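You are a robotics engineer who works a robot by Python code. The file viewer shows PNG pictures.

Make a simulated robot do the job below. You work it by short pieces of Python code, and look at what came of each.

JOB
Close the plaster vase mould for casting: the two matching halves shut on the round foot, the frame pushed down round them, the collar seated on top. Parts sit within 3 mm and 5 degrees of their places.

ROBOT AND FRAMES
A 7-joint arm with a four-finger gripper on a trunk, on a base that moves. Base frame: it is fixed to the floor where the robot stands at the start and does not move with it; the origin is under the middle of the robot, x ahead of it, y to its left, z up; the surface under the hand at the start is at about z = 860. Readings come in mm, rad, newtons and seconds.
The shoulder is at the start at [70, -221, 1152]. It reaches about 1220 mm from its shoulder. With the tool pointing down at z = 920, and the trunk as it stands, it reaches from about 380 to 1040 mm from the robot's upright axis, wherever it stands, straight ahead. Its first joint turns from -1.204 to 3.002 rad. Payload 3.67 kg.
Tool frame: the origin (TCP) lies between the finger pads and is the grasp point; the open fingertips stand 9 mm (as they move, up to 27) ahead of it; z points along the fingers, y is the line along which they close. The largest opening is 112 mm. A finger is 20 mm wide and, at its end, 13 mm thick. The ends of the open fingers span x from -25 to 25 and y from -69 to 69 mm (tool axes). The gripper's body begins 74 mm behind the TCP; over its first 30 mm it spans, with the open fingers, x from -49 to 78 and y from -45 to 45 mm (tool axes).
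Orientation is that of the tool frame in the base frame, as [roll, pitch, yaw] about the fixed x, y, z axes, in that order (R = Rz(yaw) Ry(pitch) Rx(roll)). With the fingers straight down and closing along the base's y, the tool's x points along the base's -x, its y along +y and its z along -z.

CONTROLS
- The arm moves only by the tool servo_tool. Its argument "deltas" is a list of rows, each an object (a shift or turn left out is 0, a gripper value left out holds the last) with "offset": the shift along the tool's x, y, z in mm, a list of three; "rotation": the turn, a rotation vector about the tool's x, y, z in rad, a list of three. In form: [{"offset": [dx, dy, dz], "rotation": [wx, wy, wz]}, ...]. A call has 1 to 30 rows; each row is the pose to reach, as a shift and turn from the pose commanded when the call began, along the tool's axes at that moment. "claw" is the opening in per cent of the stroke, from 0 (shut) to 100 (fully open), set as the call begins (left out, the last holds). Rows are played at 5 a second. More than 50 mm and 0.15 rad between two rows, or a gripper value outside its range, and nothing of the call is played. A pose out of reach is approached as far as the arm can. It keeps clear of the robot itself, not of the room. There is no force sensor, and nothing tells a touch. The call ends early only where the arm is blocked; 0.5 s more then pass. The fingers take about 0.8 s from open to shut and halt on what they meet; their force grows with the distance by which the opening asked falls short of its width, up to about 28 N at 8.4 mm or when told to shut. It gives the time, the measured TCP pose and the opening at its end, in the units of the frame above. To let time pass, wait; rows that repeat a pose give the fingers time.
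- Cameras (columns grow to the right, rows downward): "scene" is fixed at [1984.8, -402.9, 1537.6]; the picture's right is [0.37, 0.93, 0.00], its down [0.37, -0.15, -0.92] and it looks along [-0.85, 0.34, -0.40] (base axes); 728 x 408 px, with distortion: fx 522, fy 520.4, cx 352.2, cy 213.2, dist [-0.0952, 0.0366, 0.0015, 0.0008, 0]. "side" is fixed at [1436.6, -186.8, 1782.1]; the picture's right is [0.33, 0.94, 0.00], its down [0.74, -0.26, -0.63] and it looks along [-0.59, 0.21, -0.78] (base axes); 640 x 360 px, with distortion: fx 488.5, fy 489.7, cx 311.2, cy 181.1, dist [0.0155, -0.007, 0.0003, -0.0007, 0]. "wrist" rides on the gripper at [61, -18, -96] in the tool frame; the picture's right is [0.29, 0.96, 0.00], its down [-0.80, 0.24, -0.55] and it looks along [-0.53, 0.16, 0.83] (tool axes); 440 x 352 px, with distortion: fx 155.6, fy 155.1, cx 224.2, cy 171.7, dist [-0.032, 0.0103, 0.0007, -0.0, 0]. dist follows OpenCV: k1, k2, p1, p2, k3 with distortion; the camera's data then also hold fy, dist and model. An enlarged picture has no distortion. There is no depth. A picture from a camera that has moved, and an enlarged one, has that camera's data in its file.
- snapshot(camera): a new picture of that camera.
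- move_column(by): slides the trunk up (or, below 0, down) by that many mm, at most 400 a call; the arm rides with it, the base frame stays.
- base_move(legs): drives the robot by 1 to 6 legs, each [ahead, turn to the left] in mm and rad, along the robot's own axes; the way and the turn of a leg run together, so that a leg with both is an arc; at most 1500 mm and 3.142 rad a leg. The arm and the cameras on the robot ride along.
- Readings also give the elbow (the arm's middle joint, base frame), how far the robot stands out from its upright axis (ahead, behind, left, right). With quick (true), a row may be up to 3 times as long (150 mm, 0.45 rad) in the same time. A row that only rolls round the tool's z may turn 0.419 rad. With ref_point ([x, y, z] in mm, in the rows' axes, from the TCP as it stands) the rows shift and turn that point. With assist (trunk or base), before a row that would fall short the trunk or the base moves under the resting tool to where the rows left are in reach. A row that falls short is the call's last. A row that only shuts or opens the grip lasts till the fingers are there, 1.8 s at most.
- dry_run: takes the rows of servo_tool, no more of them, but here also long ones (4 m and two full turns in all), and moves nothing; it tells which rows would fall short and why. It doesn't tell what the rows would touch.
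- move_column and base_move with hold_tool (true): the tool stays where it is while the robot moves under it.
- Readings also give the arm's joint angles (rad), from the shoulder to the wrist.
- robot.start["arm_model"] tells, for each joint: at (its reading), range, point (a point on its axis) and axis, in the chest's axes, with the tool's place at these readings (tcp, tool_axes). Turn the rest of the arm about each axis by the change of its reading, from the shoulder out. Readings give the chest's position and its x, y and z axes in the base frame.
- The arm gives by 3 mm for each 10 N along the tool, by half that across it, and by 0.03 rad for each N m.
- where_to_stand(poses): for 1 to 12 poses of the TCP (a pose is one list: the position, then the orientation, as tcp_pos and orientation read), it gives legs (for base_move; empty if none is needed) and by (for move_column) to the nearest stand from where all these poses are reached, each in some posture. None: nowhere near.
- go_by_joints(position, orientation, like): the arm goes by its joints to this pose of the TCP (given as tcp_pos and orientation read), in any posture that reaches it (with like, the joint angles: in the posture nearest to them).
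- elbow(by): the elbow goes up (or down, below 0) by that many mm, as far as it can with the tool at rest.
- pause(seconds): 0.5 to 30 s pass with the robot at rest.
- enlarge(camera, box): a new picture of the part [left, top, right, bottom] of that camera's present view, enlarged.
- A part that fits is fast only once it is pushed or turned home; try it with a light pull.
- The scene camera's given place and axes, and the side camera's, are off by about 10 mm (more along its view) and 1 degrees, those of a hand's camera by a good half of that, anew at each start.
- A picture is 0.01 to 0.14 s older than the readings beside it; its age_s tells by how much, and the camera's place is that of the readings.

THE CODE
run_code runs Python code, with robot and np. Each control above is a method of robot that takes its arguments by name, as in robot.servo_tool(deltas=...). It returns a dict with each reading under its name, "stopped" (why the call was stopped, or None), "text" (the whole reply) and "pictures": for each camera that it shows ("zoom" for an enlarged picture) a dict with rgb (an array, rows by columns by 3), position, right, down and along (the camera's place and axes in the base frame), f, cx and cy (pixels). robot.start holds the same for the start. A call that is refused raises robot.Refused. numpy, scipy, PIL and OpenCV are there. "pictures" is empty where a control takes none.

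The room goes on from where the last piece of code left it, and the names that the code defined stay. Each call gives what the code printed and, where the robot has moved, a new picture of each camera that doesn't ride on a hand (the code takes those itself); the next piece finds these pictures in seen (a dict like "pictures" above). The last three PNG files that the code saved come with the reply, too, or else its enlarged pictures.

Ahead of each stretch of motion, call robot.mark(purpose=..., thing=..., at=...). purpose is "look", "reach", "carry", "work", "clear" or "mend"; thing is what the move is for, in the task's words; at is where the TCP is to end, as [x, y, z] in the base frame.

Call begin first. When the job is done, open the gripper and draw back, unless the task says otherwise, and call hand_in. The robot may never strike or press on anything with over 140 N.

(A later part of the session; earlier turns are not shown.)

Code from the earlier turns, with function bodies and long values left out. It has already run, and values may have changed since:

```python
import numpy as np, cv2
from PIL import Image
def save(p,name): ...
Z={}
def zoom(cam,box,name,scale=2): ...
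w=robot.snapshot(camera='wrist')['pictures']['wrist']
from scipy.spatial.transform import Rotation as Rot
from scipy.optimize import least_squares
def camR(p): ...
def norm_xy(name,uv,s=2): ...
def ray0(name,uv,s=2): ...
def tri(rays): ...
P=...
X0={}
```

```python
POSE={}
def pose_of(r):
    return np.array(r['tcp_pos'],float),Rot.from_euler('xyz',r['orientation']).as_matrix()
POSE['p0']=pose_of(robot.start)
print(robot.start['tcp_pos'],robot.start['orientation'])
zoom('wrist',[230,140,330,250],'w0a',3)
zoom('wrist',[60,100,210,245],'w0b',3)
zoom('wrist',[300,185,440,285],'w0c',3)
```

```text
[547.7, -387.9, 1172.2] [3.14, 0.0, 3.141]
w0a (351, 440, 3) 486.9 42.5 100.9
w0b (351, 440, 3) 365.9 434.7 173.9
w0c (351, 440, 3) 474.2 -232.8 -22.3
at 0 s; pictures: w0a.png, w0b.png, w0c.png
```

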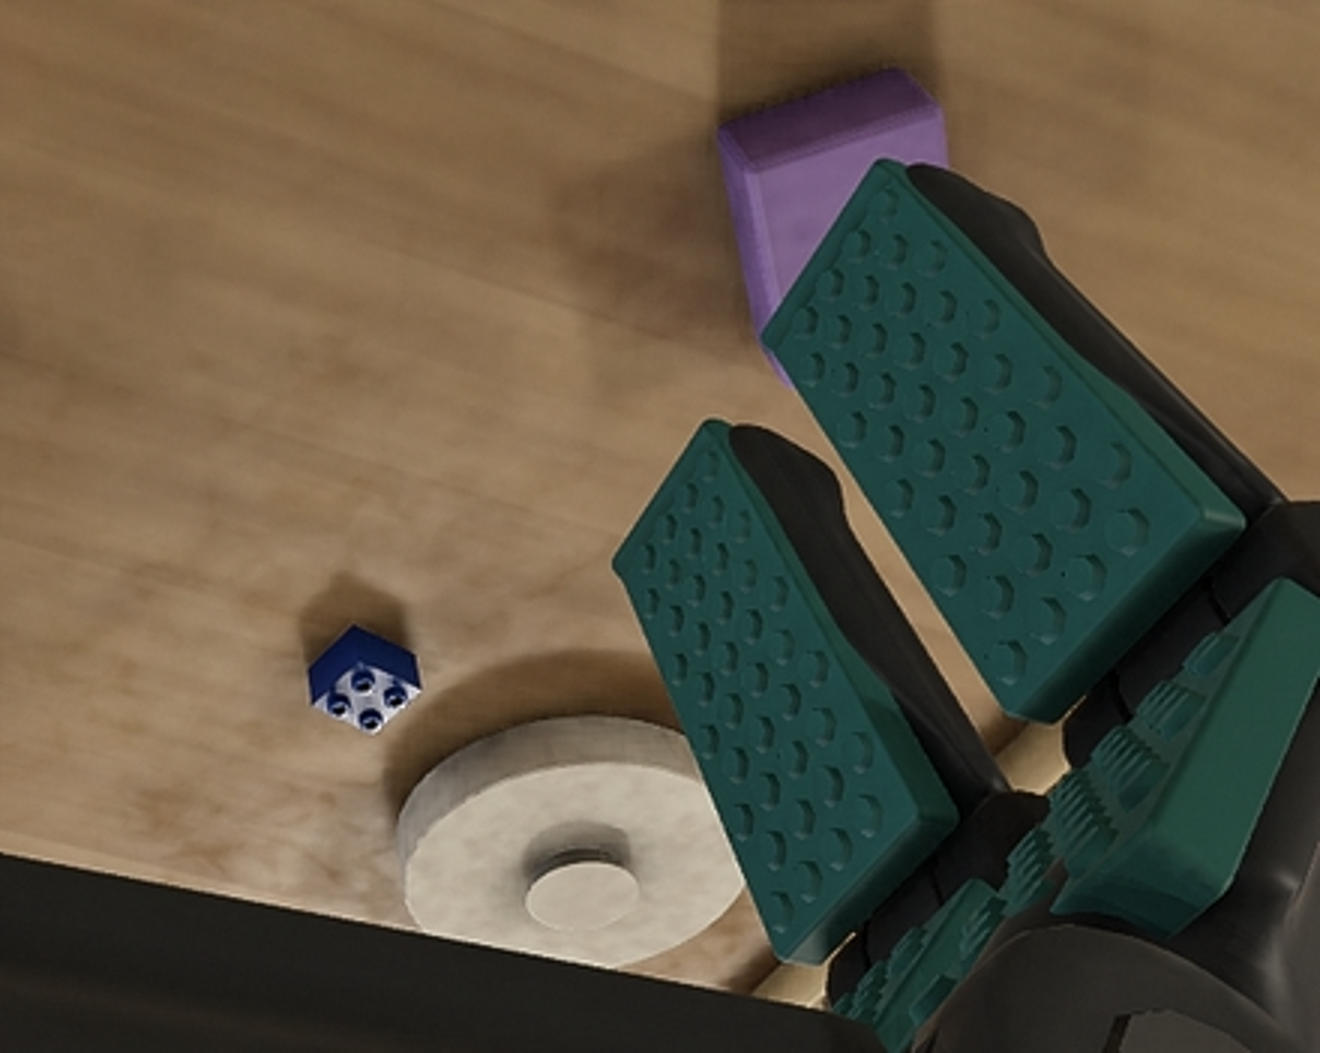

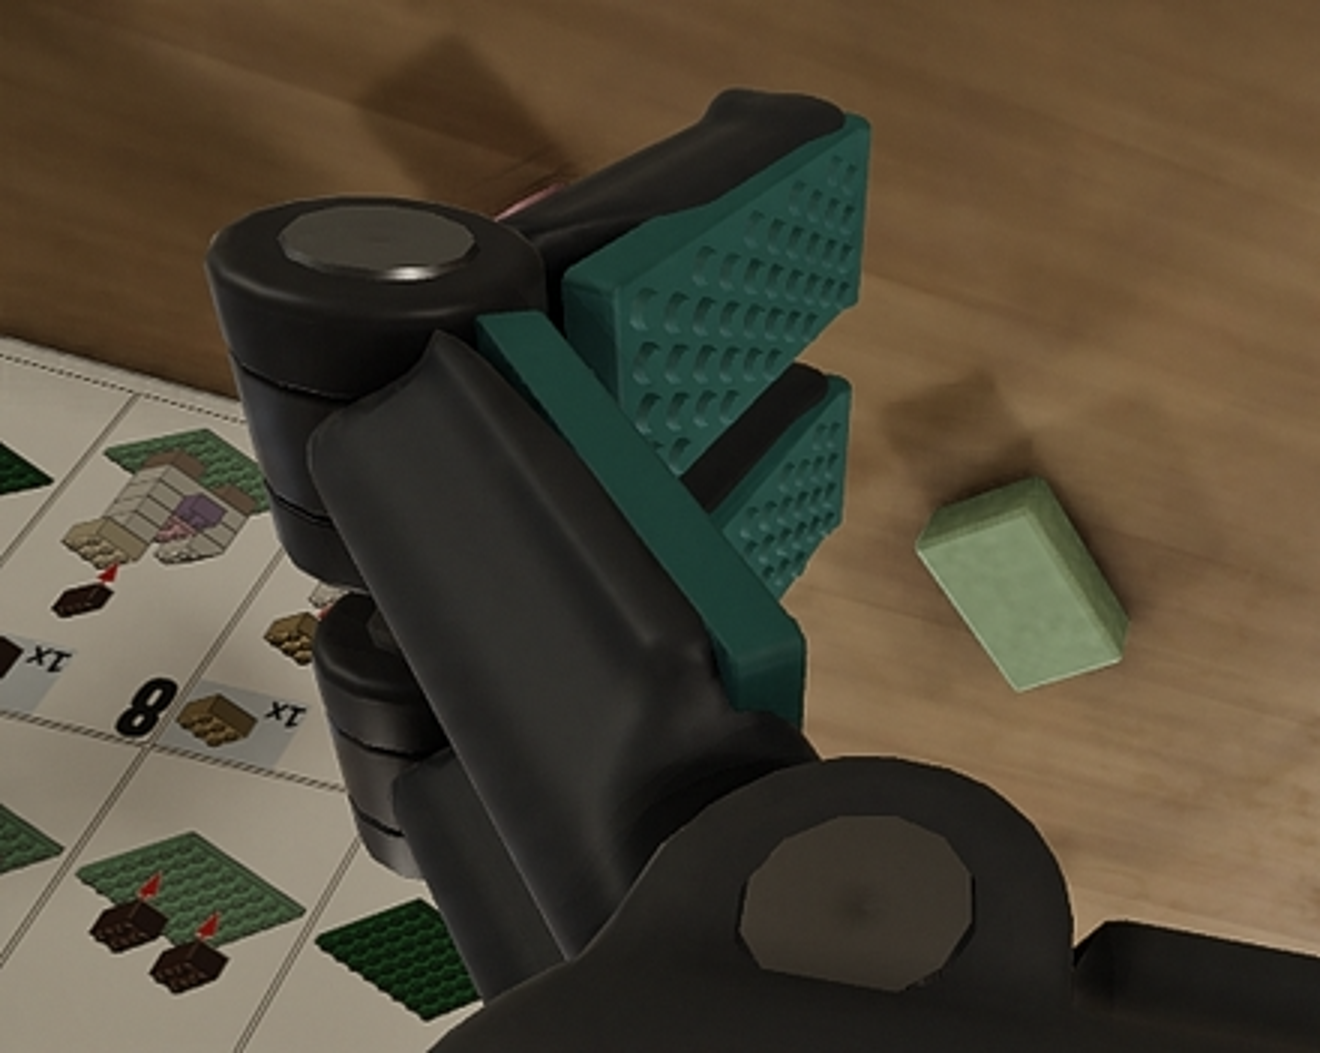

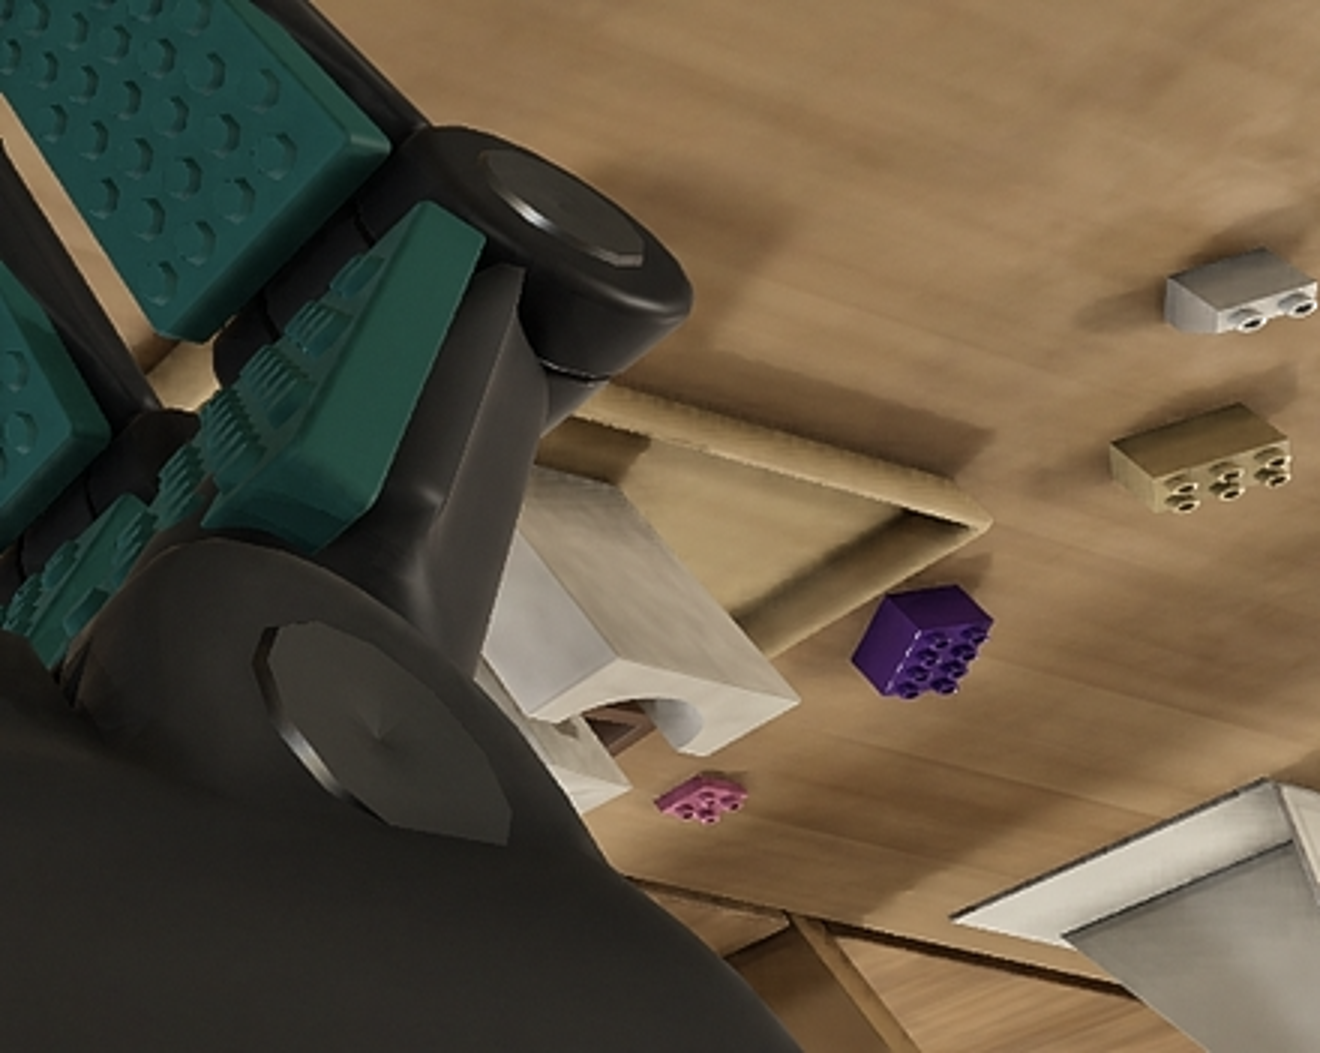

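```python
zoom('side',[50,140,280,300],'sL')
zoom('scene',[130,215,300,310],'cL')
zoom('side',[440,90,630,245],'sR')
```

```text
sL (358, 640, 3) 1097.8 646.9 92.1
cL (409, 728, 3) 2177.5 946.0 -5.5
sR (358, 640, 3) 1133.5 -126.3 210.6
at 0 s; pictures: sL.png, cL.png, sR.png
```

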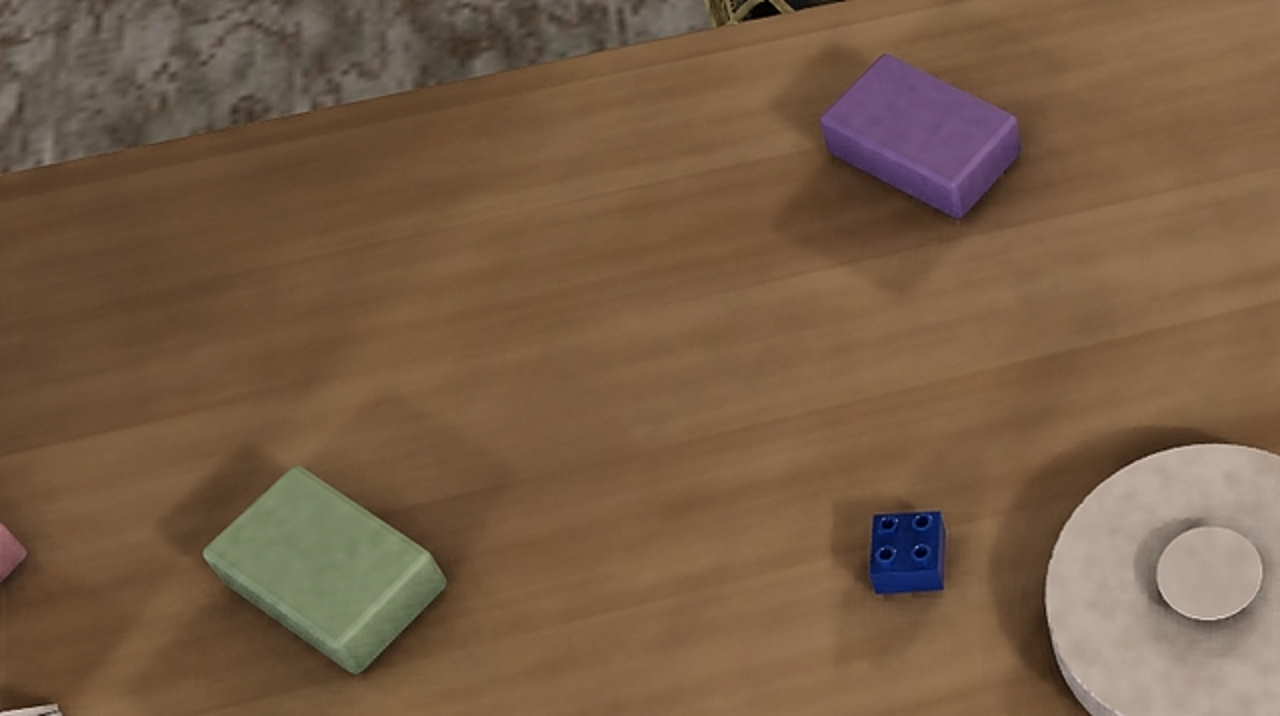

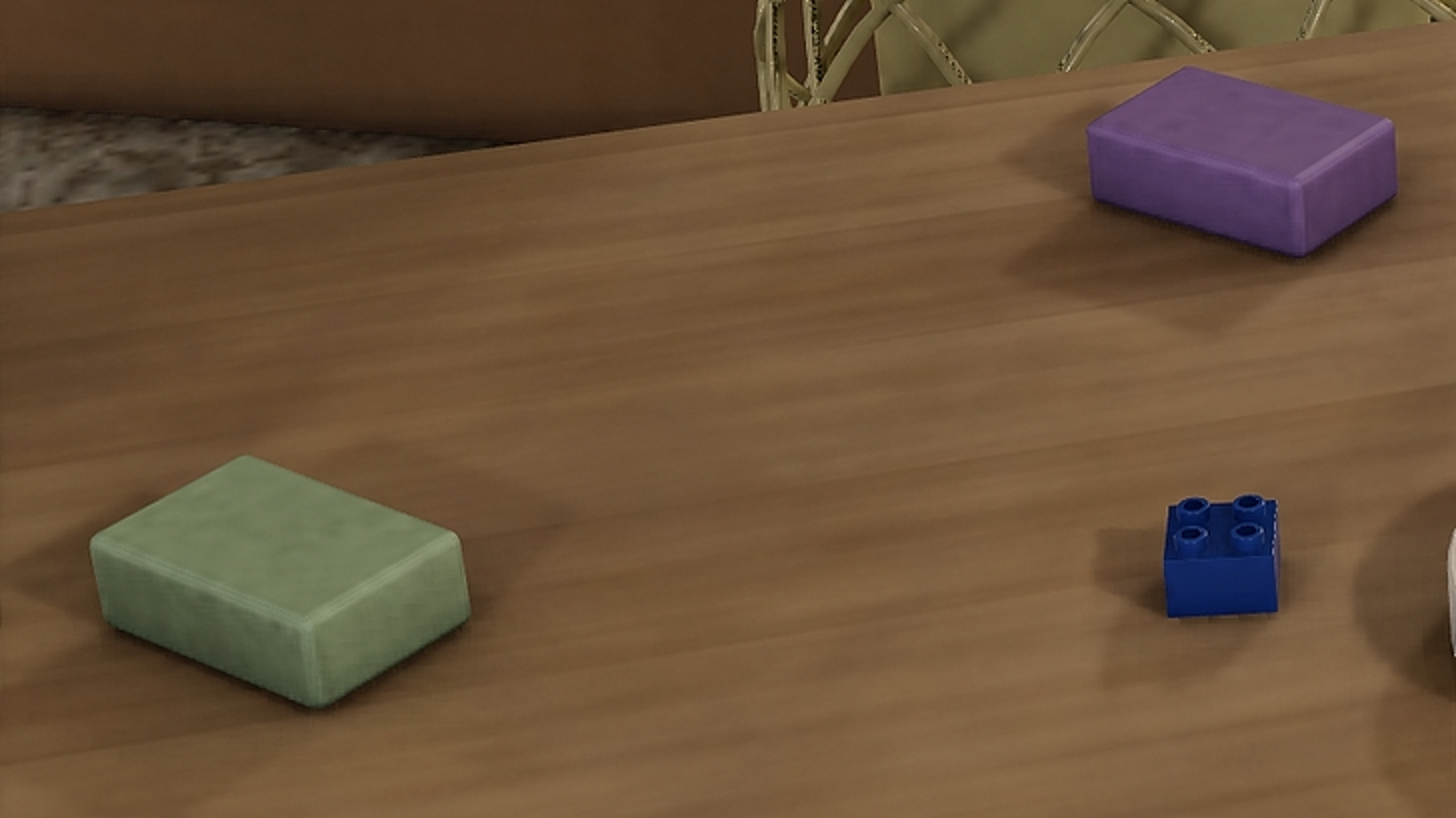

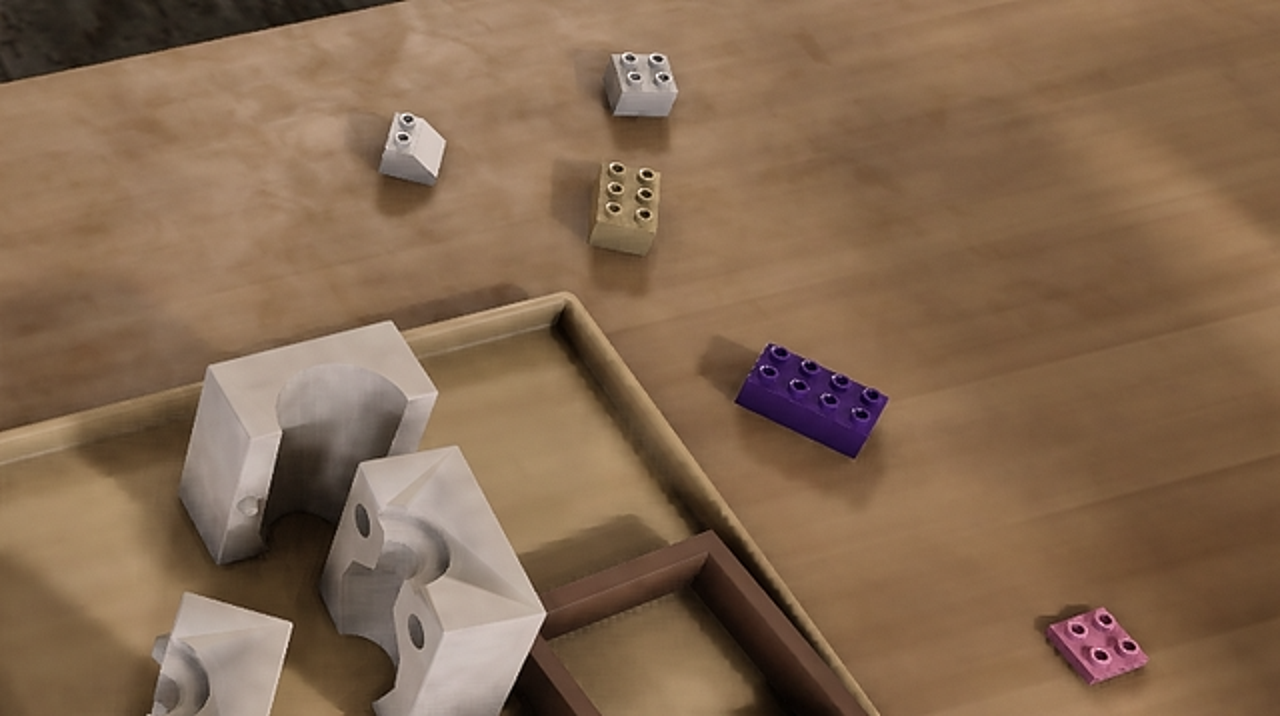

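```python
SC={k:2 for k in Z}; SC.update({'w0':3,'w0a':3,'w0b':3,'w0c':3})
CAM={k:('side' if k[0]=='s' else 'scene' if k[0]=='c' else 'wrist') for k in Z}
PZ={k:'p0' for k in Z}
cur='p0'
def zoom(cam,box,name,scale=2):
    z=robot.enlarge(camera=cam,box=[int(round(b)) for b in box])['pictures']['zoom']
    Z[name]=z;SC[name]=scale;CAM[name]=cam;PZ[name]=cur
    im=Image.fromarray(z['rgb']);im=im.resize((im.width*scale,im.height*scale),Image.BICUBIC);im.save(name+'.png')
    return z
W={k:list(v) for k,v in P.items() if k[0]!='g' and k not in('collar',)}
W['C1'].append(('w0c',(617,659)));W['C2'].append(('w0c',(801,701)));W['C3'].append(('w0c',(703,757)));W['C4'].append(('w0c',(531,718)));W['B3'].append(('w0c',(631,787)))
W['boss'].append(('w0a',(582,895)))
for i,(a,b,c) in enumerate(zip([(889,523),(922,521),(885,553),(920,552)],[(1194,505),(1248,502),(1190,534),(1246,531)],[(364,682),(396,696),(338,707),(372,720)])):
    W['blue%d'%i]=[('sL',a),('cL',b),('w0a',c)]
for i,(a,b,c) in enumerate(zip([(617,168),(646,174),(615,188),(645,193),(613,208),(644,214)],[(1151,69),(1214,74),(1150,92),(1213,97),(1149,117),(1213,122)],[(1275,456),(1275,473),(1228,471),(1230,489),(1184,487),(1185,505)])):
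    W['tan%d'%i]=[('sR',a),('cB',b),('w0c',c)]
W['ws0']=[('sR',(407,119)),('cB',(710,15))];W['ws1']=[('sR',(403,137)),('cB',(701,38))]
# gripper obs: (image, kind, sx, sy, uv, width)
G=[('sG','p',-1,-1,(263,316)),('cG','p',-1,-1,(592,349)),('sG','p',-1,1,(559,258)),('cG','p',-1,1,(858,329)),
('sG','d',-1,-1,(134,514)),('cG','d',-1,-1,(423,537)),('sG','d',-1,1,(835,370)),('cG','d',-1,1,(1070,479)),
('w0b','p',1,-1,(860,906)),('w0b','d',1,-1,(378,239)),('w0c','p',1,1,(380,735)),('w0c','d',1,1,(566,204)),
('w0a','t',25,1,(880,160)),('w0a','t',5,1,(762,340)),('w0a','t',-5,1,(706,421)),('w0a','t',-25,1,(612,562)),
('w0b','t',25,-1,(870,120)),('w0b','t',5,-1,(858,303)),('w0b','t',-5,-1,(850,380)),('w0b','t',-25,-1,(841,523)),
('sG','t',-25,-1,(308,683)),('cG','t',-25,-1,(524,744)),('cG','t',-25,1,(1041,690))]
LEVEL=[['A1','A2','A3','A4','B1','B2','B3','B4'],['A3b','A4b','B1b'],['F1','F2','F3'],['blue%d'%i for i in range(4)]+['tan%d'%i for i in range(6)]+['ws0','ws1']]
cams=['side','scene','wrist']
COR={c:np.zeros(6) for c in cams}; PC={}
def cam_pose(name,COR_=None,PC_=None):
    COR_=COR if COR_ is None else COR_;PC_=PC if PC_ is None else PC_
    p=Z[name];R=camR(p);o=np.array(p['position'],float);c=COR_[CAM[name]]
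    o=o+R@c[:3];R=R@Rot.from_rotvec(c[3:]).as_matrix()
    if CAM[name]=='wrist' and PZ[name] in PC_:
        d=PC_[PZ[name]];t=POSE[PZ[name]][0];Rd=Rot.from_rotvec(d[3:]).as_matrix()
        o=t+d[:3]+Rd@(o-t);R=Rd@R
    return o,R
def tool_pose(pn,PC_=None):
    PC_=PC if PC_ is None else PC_
    t,R=POSE[pn]
    if pn in PC_: d=PC_[pn];return t+d[:3],Rot.from_rotvec(d[3:]).as_matrix()@R
    return t,R
def proj(name,X,cp=None,s=None):
    o,R=cam_pose(name) if cp is None else cp;p=Z[name];s=SC[name] if s is None else s
    Y=(np.asarray(X,float)-o)@R;x=Y[...,0]/Y[...,2];y=Y[...,1]/Y[...,2]
    if p.get('dist') is not None:
        k1,k2,p1,p2,k3=p['dist'];r2=x*x+y*y;f=1+k1*r2+k2*r2*r2+k3*r2**3
        x,y=x*f+2*p1*x*y+p2*(r2+2*x*x),y*f+p1*(r2+2*y*y)+2*p2*x*y
    u=x*p['f']+p['cx'];v=y*p.get('fy',p['f'])+p['cy']
    return np.stack([(u+.5)*s-.5,(v+.5)*s-.5],-1)
def ray(name,uv):
    o,R=cam_pose(name);d=R@np.array([*norm_xy(name,uv,SC[name]),1]);return o,d/np.linalg.norm(d)
def onz(name,uv,z):
    o,d=ray(name,uv);return o+d*(z-o[2])/d[2]
def T(*obs): return tri([ray(*o) for o in obs])
GP=np.array([26.,26.,27.4,-91,67.6,-53.5,56,9])
def gpt(kind,sx,sy,g):
    if kind=='p':return np.array([sx*g[0],sy*g[2],g[3]])
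    if kind=='d':return np.array([sx*g[1],sy*g[4],g[5]])
    return np.array([sx,sy*g[6],g[7]])
XW={}
def bundle(verbose=True):
    global GP
    names=list(W);pns=sorted({PZ[o[0]] for v in W.values() for o in v if CAM[o[0]]=='wrist'}|{PZ[g[0]] for g in G})
    for k in names:
        if k not in XW: XW[k]=T(*W[k])[0]
    x0=np.concatenate([COR[c] for c in cams]+[GP]+[PC.get(p,np.zeros(6)) for p in pns]+[XW[k] for k in names])
    imgs={o[0] for v in W.values() for o in v}|{g[0] for g in G}
    def unpack(x):
        C={c:x[6*i:6*i+6] for i,c in enumerate(cams)};g=x[18:26];n=26
        D={p:x[n+6*i:n+6*i+6] for i,p in enumerate(pns)};n+=6*len(pns)
        return C,g,D,{k:x[n+3*i:n+3*i+3] for i,k in enumerate(names)}
    def res(x,lab=None):
        C,g,D,X=unpack(x);cp={n:cam_pose(n,C,D) for n in imgs};tp={p:tool_pose(p,D) for p in pns};r=[]
        for k in names:
            for n,uv in W[k]:
                e=(proj(n,X[k],cp[n])-uv);r+=list(e/2.)
                if lab is not None:lab.append((k,n,e))
        for n,kind,sx,sy,uv in G:
            t,R=tp[PZ[n]];e=proj(n,t+R@gpt(kind,sx,sy,g),cp[n])-uv
            r+=list(e/((8. if kind=='t' else 5.) if CAM[n]=='wrist' else (4. if kind=='t' else 2.)))
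            if lab is not None:lab.append(((kind,sx,sy),n,e))
        for c in cams:
            s=(6,.01) if c=='wrist' else (10,.017)
            r+=list(C[c][:3]/s[0])+list(C[c][3:]/s[1])
        for p in pns:r+=list(D[p][:3]/.4)+list(D[p][3:]/.002)
        r+=[(g[6]-56)/.5,(g[7]-9)/.5]
        for L in LEVEL:
            z=np.array([X[k][2] for k in L]);r+=list((z-z.mean())/.4)
        return np.array(r)
    s=least_squares(res,x0,x_scale='jac',loss='soft_l1',f_scale=2)
    C,g,D,X=unpack(s.x);COR.update(C);GP=g;PC.update(D);XW.update(X)
    lab=[];res(s.x,lab)
    if verbose:
        print('cost',s.cost,'n',len(s.fun)-len(s.x))
        for c in cams:print(c,COR[c][:3],np.degrees(COR[c][3:]))
        print('GP',GP)
        for p in pns:print(p,PC[p][:3],np.degrees(PC[p][3:]))
        for l in lab:
            if np.linalg.norm(l[2])>4:print(l)
        cov=np.linalg.inv(s.jac.T@s.jac);i=26+6*len(pns)+3*names.index('boss');print('boss',XW['boss'],np.sqrt(np.diag(cov)[i:i+3]))
bundle()
for k,v in XW.items():print(k,v)
```

```text
cost 271.8163814573325 n 135
side [-1.79  0.29  4.32] [-0.08 -0.11  0.31]
scene [-4.79  1.39 -1.36] [-0.32 -0.32  0.1 ]
wrist [-2.64 -0.78 -7.4 ] [-0.04 -0.37 -0.11]
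GP [ 25.76  26.04  28.05 -77.32  69.1  -39.57  56.17   9.02]
p0 [0.   0.01 0.01] [-0.02 -0.02  0.02]
('B3', 'sB', array([-0.16, -4.81]))
('B3', 'w0c', array([-172.25,   86.11]))
boss [965.03 -65.35 893.13] [2.47 1.98 2.27]
A1 [972.05 174.41 962.28]
A2 [1002.41  211.02  962.3 ]
A3 [1074.21  150.48  962.33]
A4 [1044.75  114.26  962.23]
A3b [1075.8   149.77  863.81]
A4b [1045.3   113.82  863.72]
B1 [935.19 281.21 962.21]
B2 [941.45 327.73 962.27]
B3 [1034.1   316.56  961.71]
B4 [1028.47  269.28  962.3 ]
B1b [937.28 280.54 863.65]
Bs1 [951.46 278.37 939.88]
Bs2 [1012.78  270.66  939.7 ]
C1 [861.88 241.5  963.77]
C2 [865.64 336.8  963.39]
C3 [912.25 334.51 963.48]
C4 [907.7  239.77 963.83]
F1 [985.16 460.73 890.7 ]
F2 [1106.51  466.77  890.61]
F3 [1112.39  345.43  890.6 ]
F1i [995.95 450.94 891.19]
F2i [1096.72  456.03  891.05]
F3i [1100.92  356.19  890.06]
F1ib [997.22 449.73 864.68]
boss [965.03 -65.35 893.13]
blue0 [ 882.2  -196.63  880.02]
blue1 [ 886.26 -181.58  879.97]
blue2 [ 897.89 -201.55  880.16]
blue3 [ 901.98 -185.94  880.  ]
tan0 [750.48 564.45 879.93]
tan1 [759.75 577.48 879.89]
tan2 [763.64 554.68 880.07]
tan3 [772.67 567.92 880.12]
tan4 [776.62 545.19 880.18]
tan5 [786.08 558.28 880.26]
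ws0 [676.19 475.49 880.11]
ws1 [688.43 465.16 880.07]
at 0 s; pictures: none, as the robot has not moved
```

```python
W['B3']=W['B3'][:2];W['B2'].append(('w0c',(631,787)))
bundle()
for k in ['A1','A2','A3','A4','A3b','A4b','B1','B2','B3','B4','B1b','F1','F2','F3','F1i','F2i','F3i','F1ib','blue0']:print(k,XW[k])
zt=XW['blue0'][2]-23.5
for n,uv in [('sL',(0,175)),('sL',(700,28)),('sR',(0,85)),('sR',(400,0)),('cL',(0,211)),('cL',(1456,25)),('w0',(150,0)),('w0',(1320,515))]:print(n,onz(n,uv,zt))
print('B3b',onz('sB',(772,654),XW['B1b'][2]),'B4b',onz('sB',(568,695),XW['B1b'][2]),'F4i',onz('cF',(418,267),XW['F1i'][2]))
s=robot.snapshot(camera='side')['pictures']['side'];Image.fromarray(s['rgb']).resize((1280,720),Image.BICUBIC).save('a.png')
s=robot.snapshot(camera='scene')['pictures']['scene'];Image.fromarray(s['rgb']).resize((1456,816),Image.BICUBIC).save('b.png')
zoom('side',[410,240,516,300],'sCol');
```

```text
cost 14.791530001873475 n 135
side [-2.65  5.42  3.97] [ 0.2  -0.04  0.39]
scene [-6.86  3.32 -2.47] [-0.26 -0.23  0.13]
wrist [-2.83 -0.45 -7.28] [ 0.11 -0.3  -0.1 ]
GP [ 25.41  25.82  28.09 -77.26  69.14 -39.54  56.14   9.01]
p0 [-0.    0.02  0.01] [-0.02 -0.01  0.03]
('C4', 'w0c', array([-4.31, -1.09]))
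boss [964.34 -65.17 891.91] [2.46 1.99 2.28]
A1 [972.77 174.28 962.09]
A2 [1003.23  210.81  962.11]
A3 [1075.1   150.01  962.12]
A4 [1045.56  113.87  962.03]
A3b [1075.89  149.79  862.9 ]
A4b [1045.27  113.89  862.8 ]
B1 [935.9  281.33 962.02]
B2 [942.29 327.81 962.08]
B3 [1036.31  315.36  962.14]
B4 [1029.42  269.03  962.11]
B1b [937.11 281.23 862.74]
F1 [985.53 461.45 889.96]
F2 [1107.24  467.01  889.88]
F3 [1113.    345.46  889.86]
F1i [996.35 451.59 890.46]
F2i [1097.42  456.28  890.32]
F3i [1101.51  356.27  889.32]
F1ib [997.45 450.5  863.82]
blue0 [ 881.19 -196.47  878.91]
sL [ 490.95 -600.72  855.41]
sL [ 512.46 -223.96  855.41]
sR [547.06 283.68 855.41]
sR [561.29 544.26 855.41]
cL [ 491.87 -526.55  855.41]
cL [531.36 -15.   855.41]
w0 [ 472.37 -760.55  855.41]
w0 [544.86 342.14 855.41]
B3b [1036.07  315.79  862.74] B4b [1030.05  269.3   862.74] F4i [1000.78  349.99  890.46]
at 0 s; pictures: a.png, b.png, sCol.png
```

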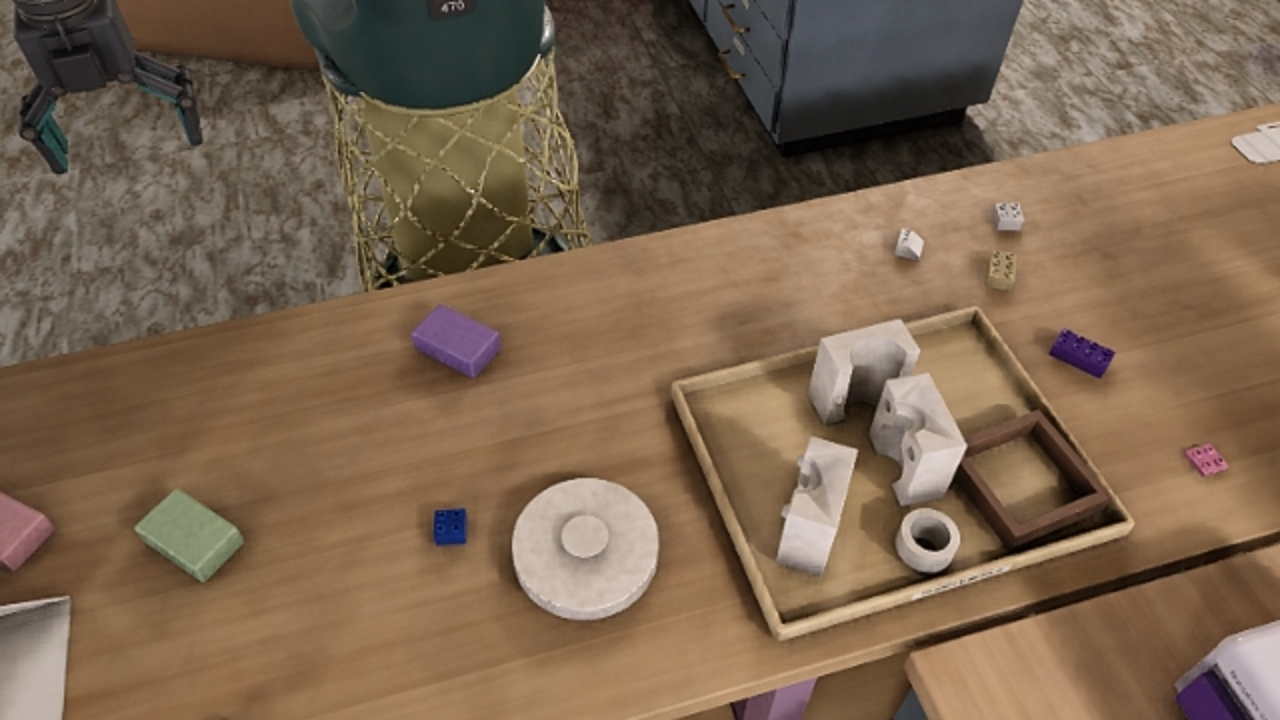

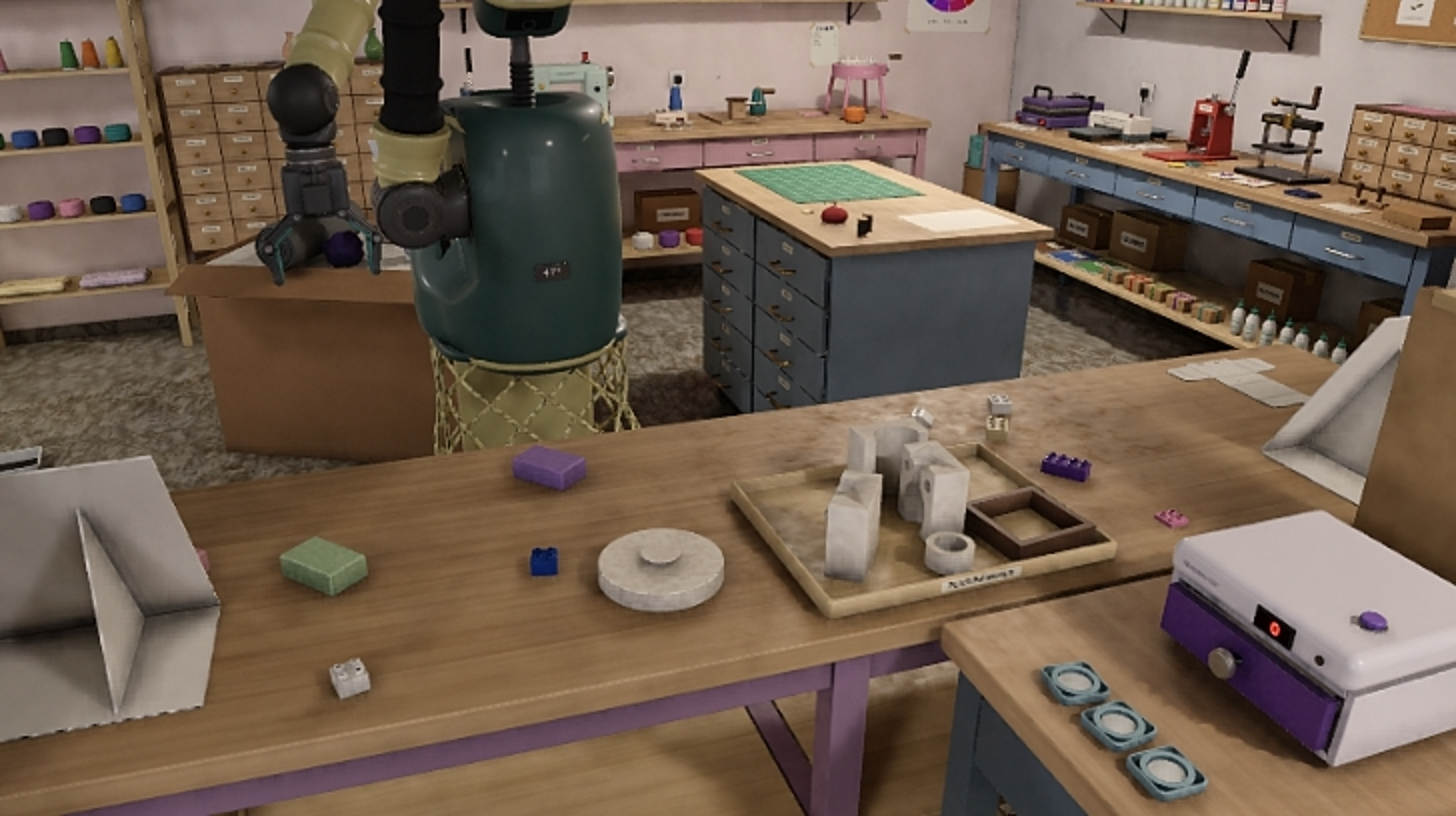

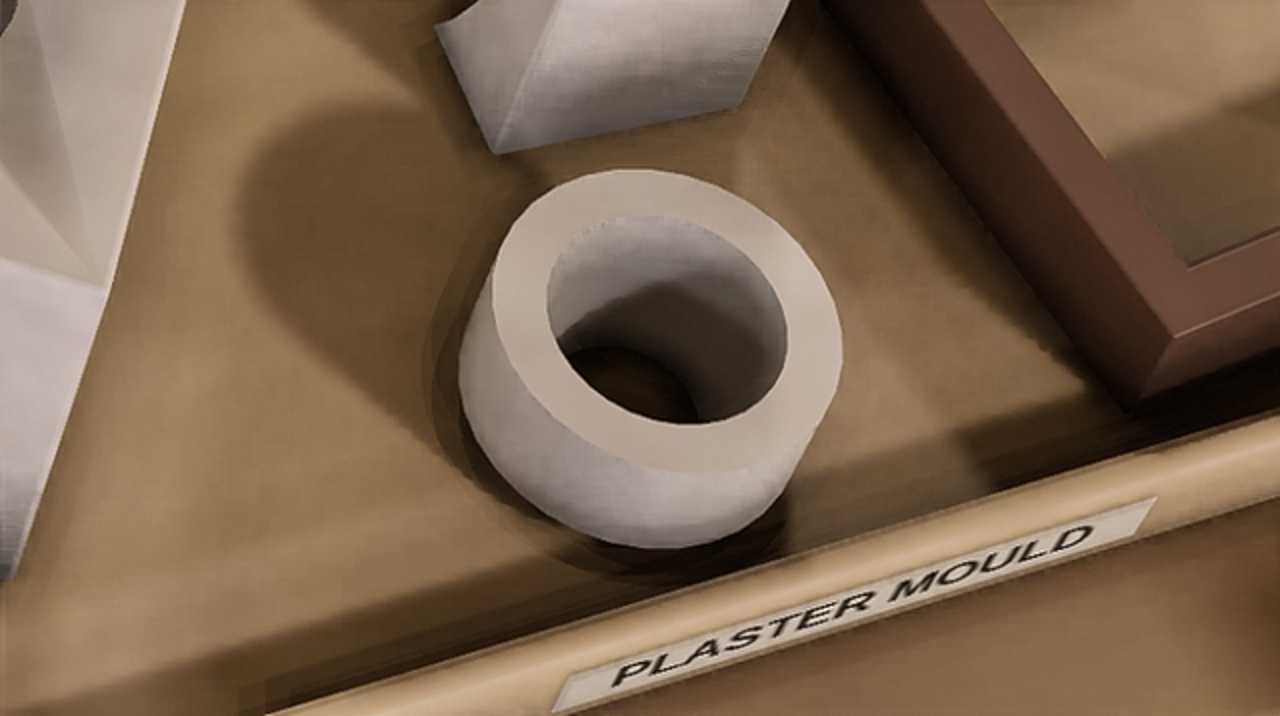

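```python
from scipy import ndimage as ndi
def grayc(name,sig=0.8):
    a=Z[name]['rgb'].astype(float);return [ndi.gaussian_filter(a[...,i],sig) for i in range(3)]
_GC={}
def find_edges(name,pts,rng=4,minq=3):
    # pts: ordered curve samples Nx3 ; returns edge pixel (native), normal, ok
    if name not in _GC:_GC[name]=grayc(name)
    ch=_GC[name];uv=proj(name,pts,s=1);t=np.gradient(uv,axis=0);t/=np.linalg.norm(t,axis=1)[:,None]+1e-9
    n=np.c_[-t[:,1],t[:,0]];ss=np.arange(-rng,rng+.01,.25);H,Wd=ch[0].shape
    g=0
    for c in ch:
        acc=0
        for a in(-1.5,0,1.5):
            q=uv[:,None,:]+ss[None,:,None]*n[:,None,:]+a*t[:,None,:]
            f=lambda q:ndi.map_coordinates(c,[q[...,1],q[...,0]],order=1,mode='nearest')
            acc=acc+(f(q+.5*n[:,None,:])-f(q-.5*n[:,None,:]))/3
        g=g+acc**2
    g=np.sqrt(g/3);i=g.argmax(1);ok=(i>0)&(i<len(ss)-1)&(g.max(1)>minq)&(uv[:,0]>3)&(uv[:,0]<Wd-4)&(uv[:,1]>3)&(uv[:,1]<H-4)
    return uv+ss[i][:,None]*n,n,ok
def fit_edges(model,x0,rngs=(6,3,2),prior=None,draw=None,minq=2):
    # model(x)-> list of (image, Nx3)
    x=np.array(x0,float)
    for rng in rngs:
        obs=[find_edges(n,p,rng,minq) for n,p in model(x)]
        cps={n:cam_pose(n) for n,_ in model(x)}
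        def res(x):
            r=[(((proj(n,p,cps[n],1)-e)*nn).sum(1))[ok] for (n,p),(e,nn,ok) in zip(model(x),obs)]
            if prior is not None:r.append(np.asarray(prior(x)))
            return np.concatenate(r)
        s=least_squares(res,x,loss='cauchy',f_scale=.5,x_scale='jac');x=s.x
    print('fit',x,'med',np.median(abs(s.fun)).round(2),'n',len(s.fun))
    if draw:overlay(model(x),draw)
    return x
def overlay(curves,names):
    for nm in names:
        s=SC[nm];im=np.array(Image.fromarray(Z[nm]['rgb']).resize((Z[nm]['rgb'].shape[1]*s,Z[nm]['rgb'].shape[0]*s),Image.BICUBIC))
        for n,p in curves:
            if n==nm or n is None:
                for u in proj(nm,p):
                    if np.all(abs(u)<5000):cv2.circle(im,(int(round(u[0]*16)),int(round(u[1]*16))),20,(255,0,0),-1,cv2.LINE_AA,4)
        Image.fromarray(im).save('o_'+nm+'.png')
def circ(c,r,z,a0=0,a1=360,n=60):
    a=np.radians(np.linspace(a0,a1,n));return np.c_[c[0]+r*np.cos(a),c[1]+r*np.sin(a),np.full(n,z)]
def seg(a,b,n=24,m=.08):
    t=np.linspace(m,1-m,n)[:,None];return np.asarray(a)*(1-t)+np.asarray(b)*t
def mfoot(x):
    cx,cy,rb,zb,R,zf,z0,rb0=x;c=(cx,cy);L=[]
    for n in('sFoot','cFoot'):
        L+=[(n,circ(c,rb,zb)),(n,circ(c,R-1,zf,110,215,30)),(n,circ(c,R,z0,-75,45,30)),(n,circ(c,R,zf-1,-75,45,30))]
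    L+=[('cFoot',circ(c,rb0,zf,-55,20,20))]
    return L
print(onz('sFoot',(710,316),892),onz('sFoot',(494,324),892),onz('sFoot',(941,345),880),onz('sFoot',(266,365),880),onz('sFoot',(610,55),880),onz('cFoot',(720,170),880),onz('cFoot',(700,402),880))
foot=fit_edges(mfoot,[964.3,-65.2,23.3,892,73.5,880,857,18.5],rngs=(8,4,2),draw=['sFoot','cFoot'])
def mcol(x):
    cx,cy,zt,R,r,zb=x;c=(cx,cy);L=[]
    for n in('sCol','cA'):L+=[(n,circ(c,r,zt)),(n,circ(c,R,zt,70,240,30)),(n,circ(c,R,zb,-100,-30,20))]
    return L
c0=T(('sF',(276,532)),('cF',(301,495)))[0];print(c0)
col=fit_edges(mcol,[*c0,27.5,19,c0[2]-25],rngs=(8,4,2),draw=['cA'])
```

```text
[971.62 -42.62 892.  ] [957.29 -88.03 892.  ] [989.65   5.32 880.  ] [ 943.3  -137.33  880.  ] [892.71 -40.   880.  ] [891.22 -36.16 880.  ] [977.73 -71.08 880.  ]
fit [964.11 -65.28  23.85 891.87  75.18 882.28 858.11  19.52] med 0.23 n 317
[1083.29  263.49  896.12]
fit [1082.91  263.54  896.19   28.98   19.95  869.11] med 0.04 n 209
at 0 s; pictures: o_sFoot.png, o_cFoot.png, o_cA.png
```

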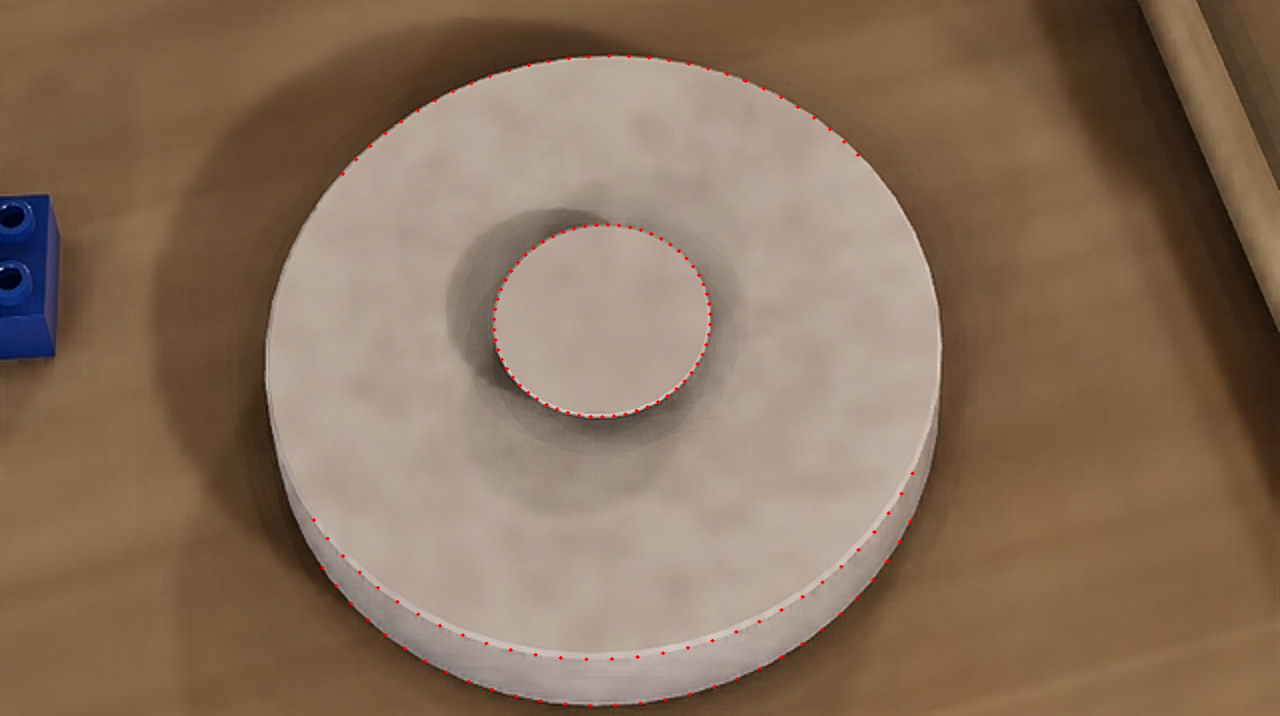

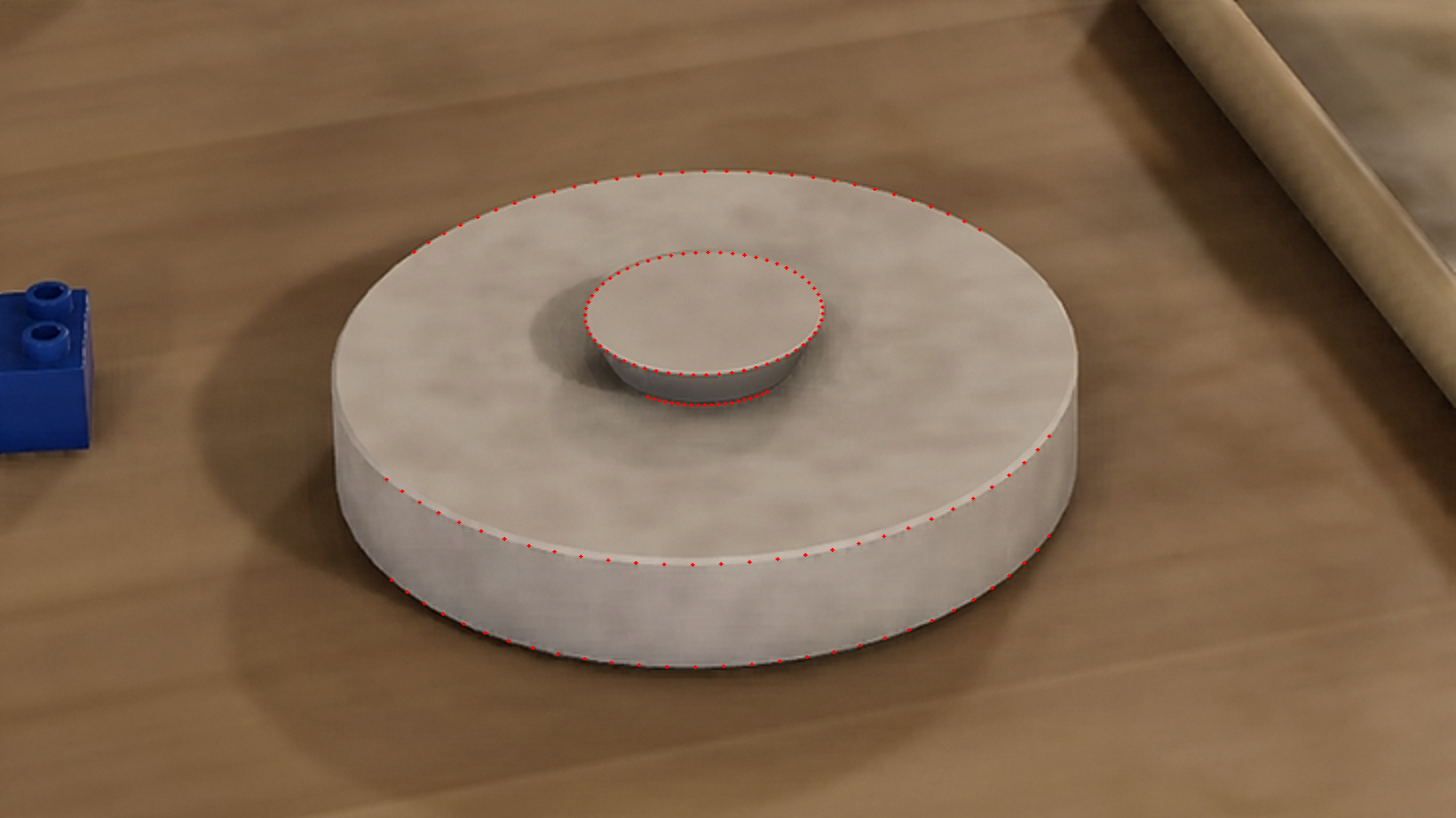

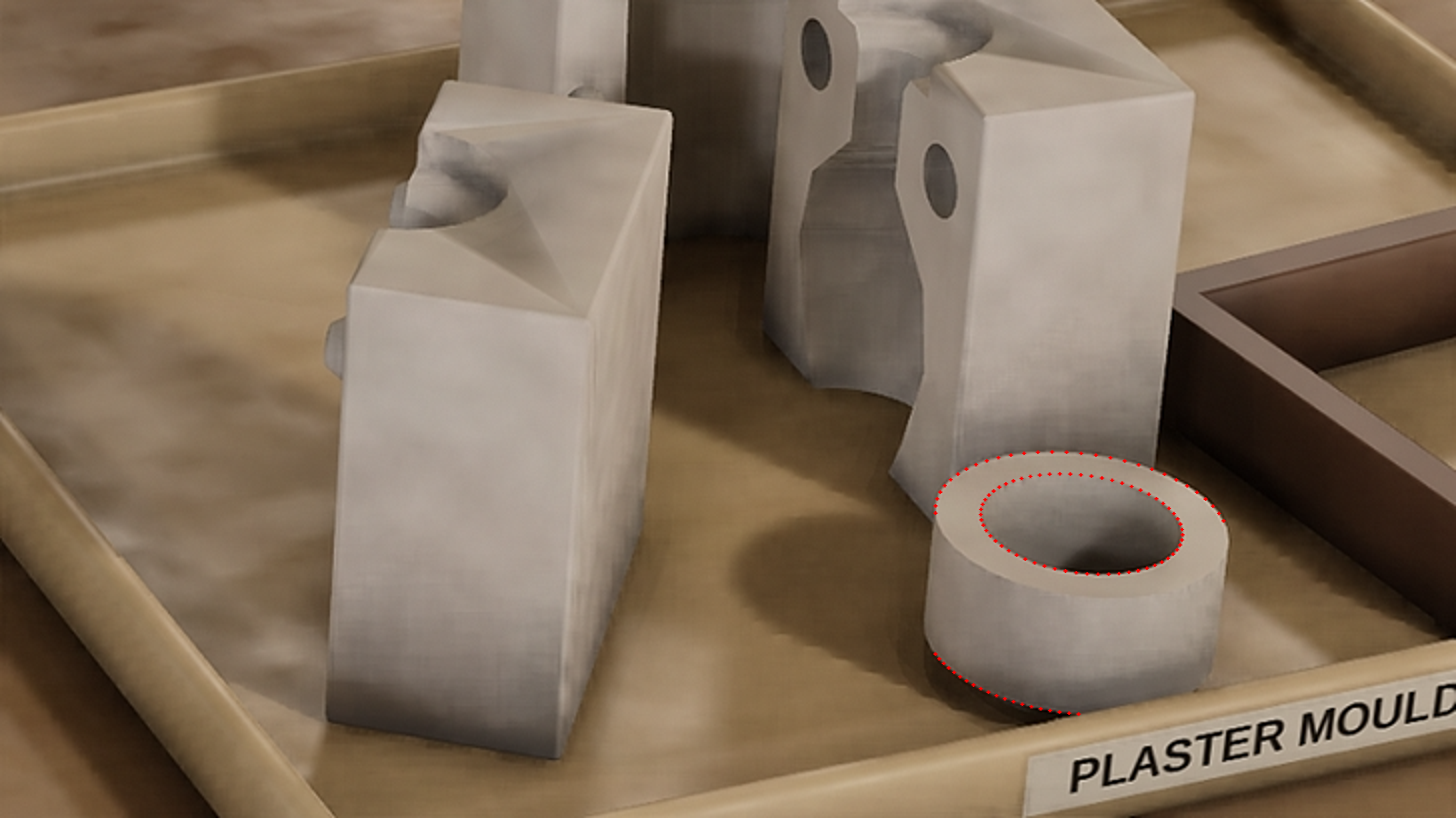

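```python
def gam(name,g=0.55,out=None,crop=None,s=None):
    a=(Z[name]['rgb']/255.)**g;s=s or SC[name]
    im=Image.fromarray((a*255).astype(np.uint8));im=im.resize((im.width*s,im.height*s),Image.BICUBIC)
    if crop:im=im.crop(crop)
    im.save((out or name)+'.png')
zoom('side',[470,198,576,258],'sF2');gam('sF2')
gam('cF')
zoom('side',[470,222,576,282],'sF3');gam('sF3')
```

```text
at 0 s; pictures: sF2.png, cF.png, sF3.png
```

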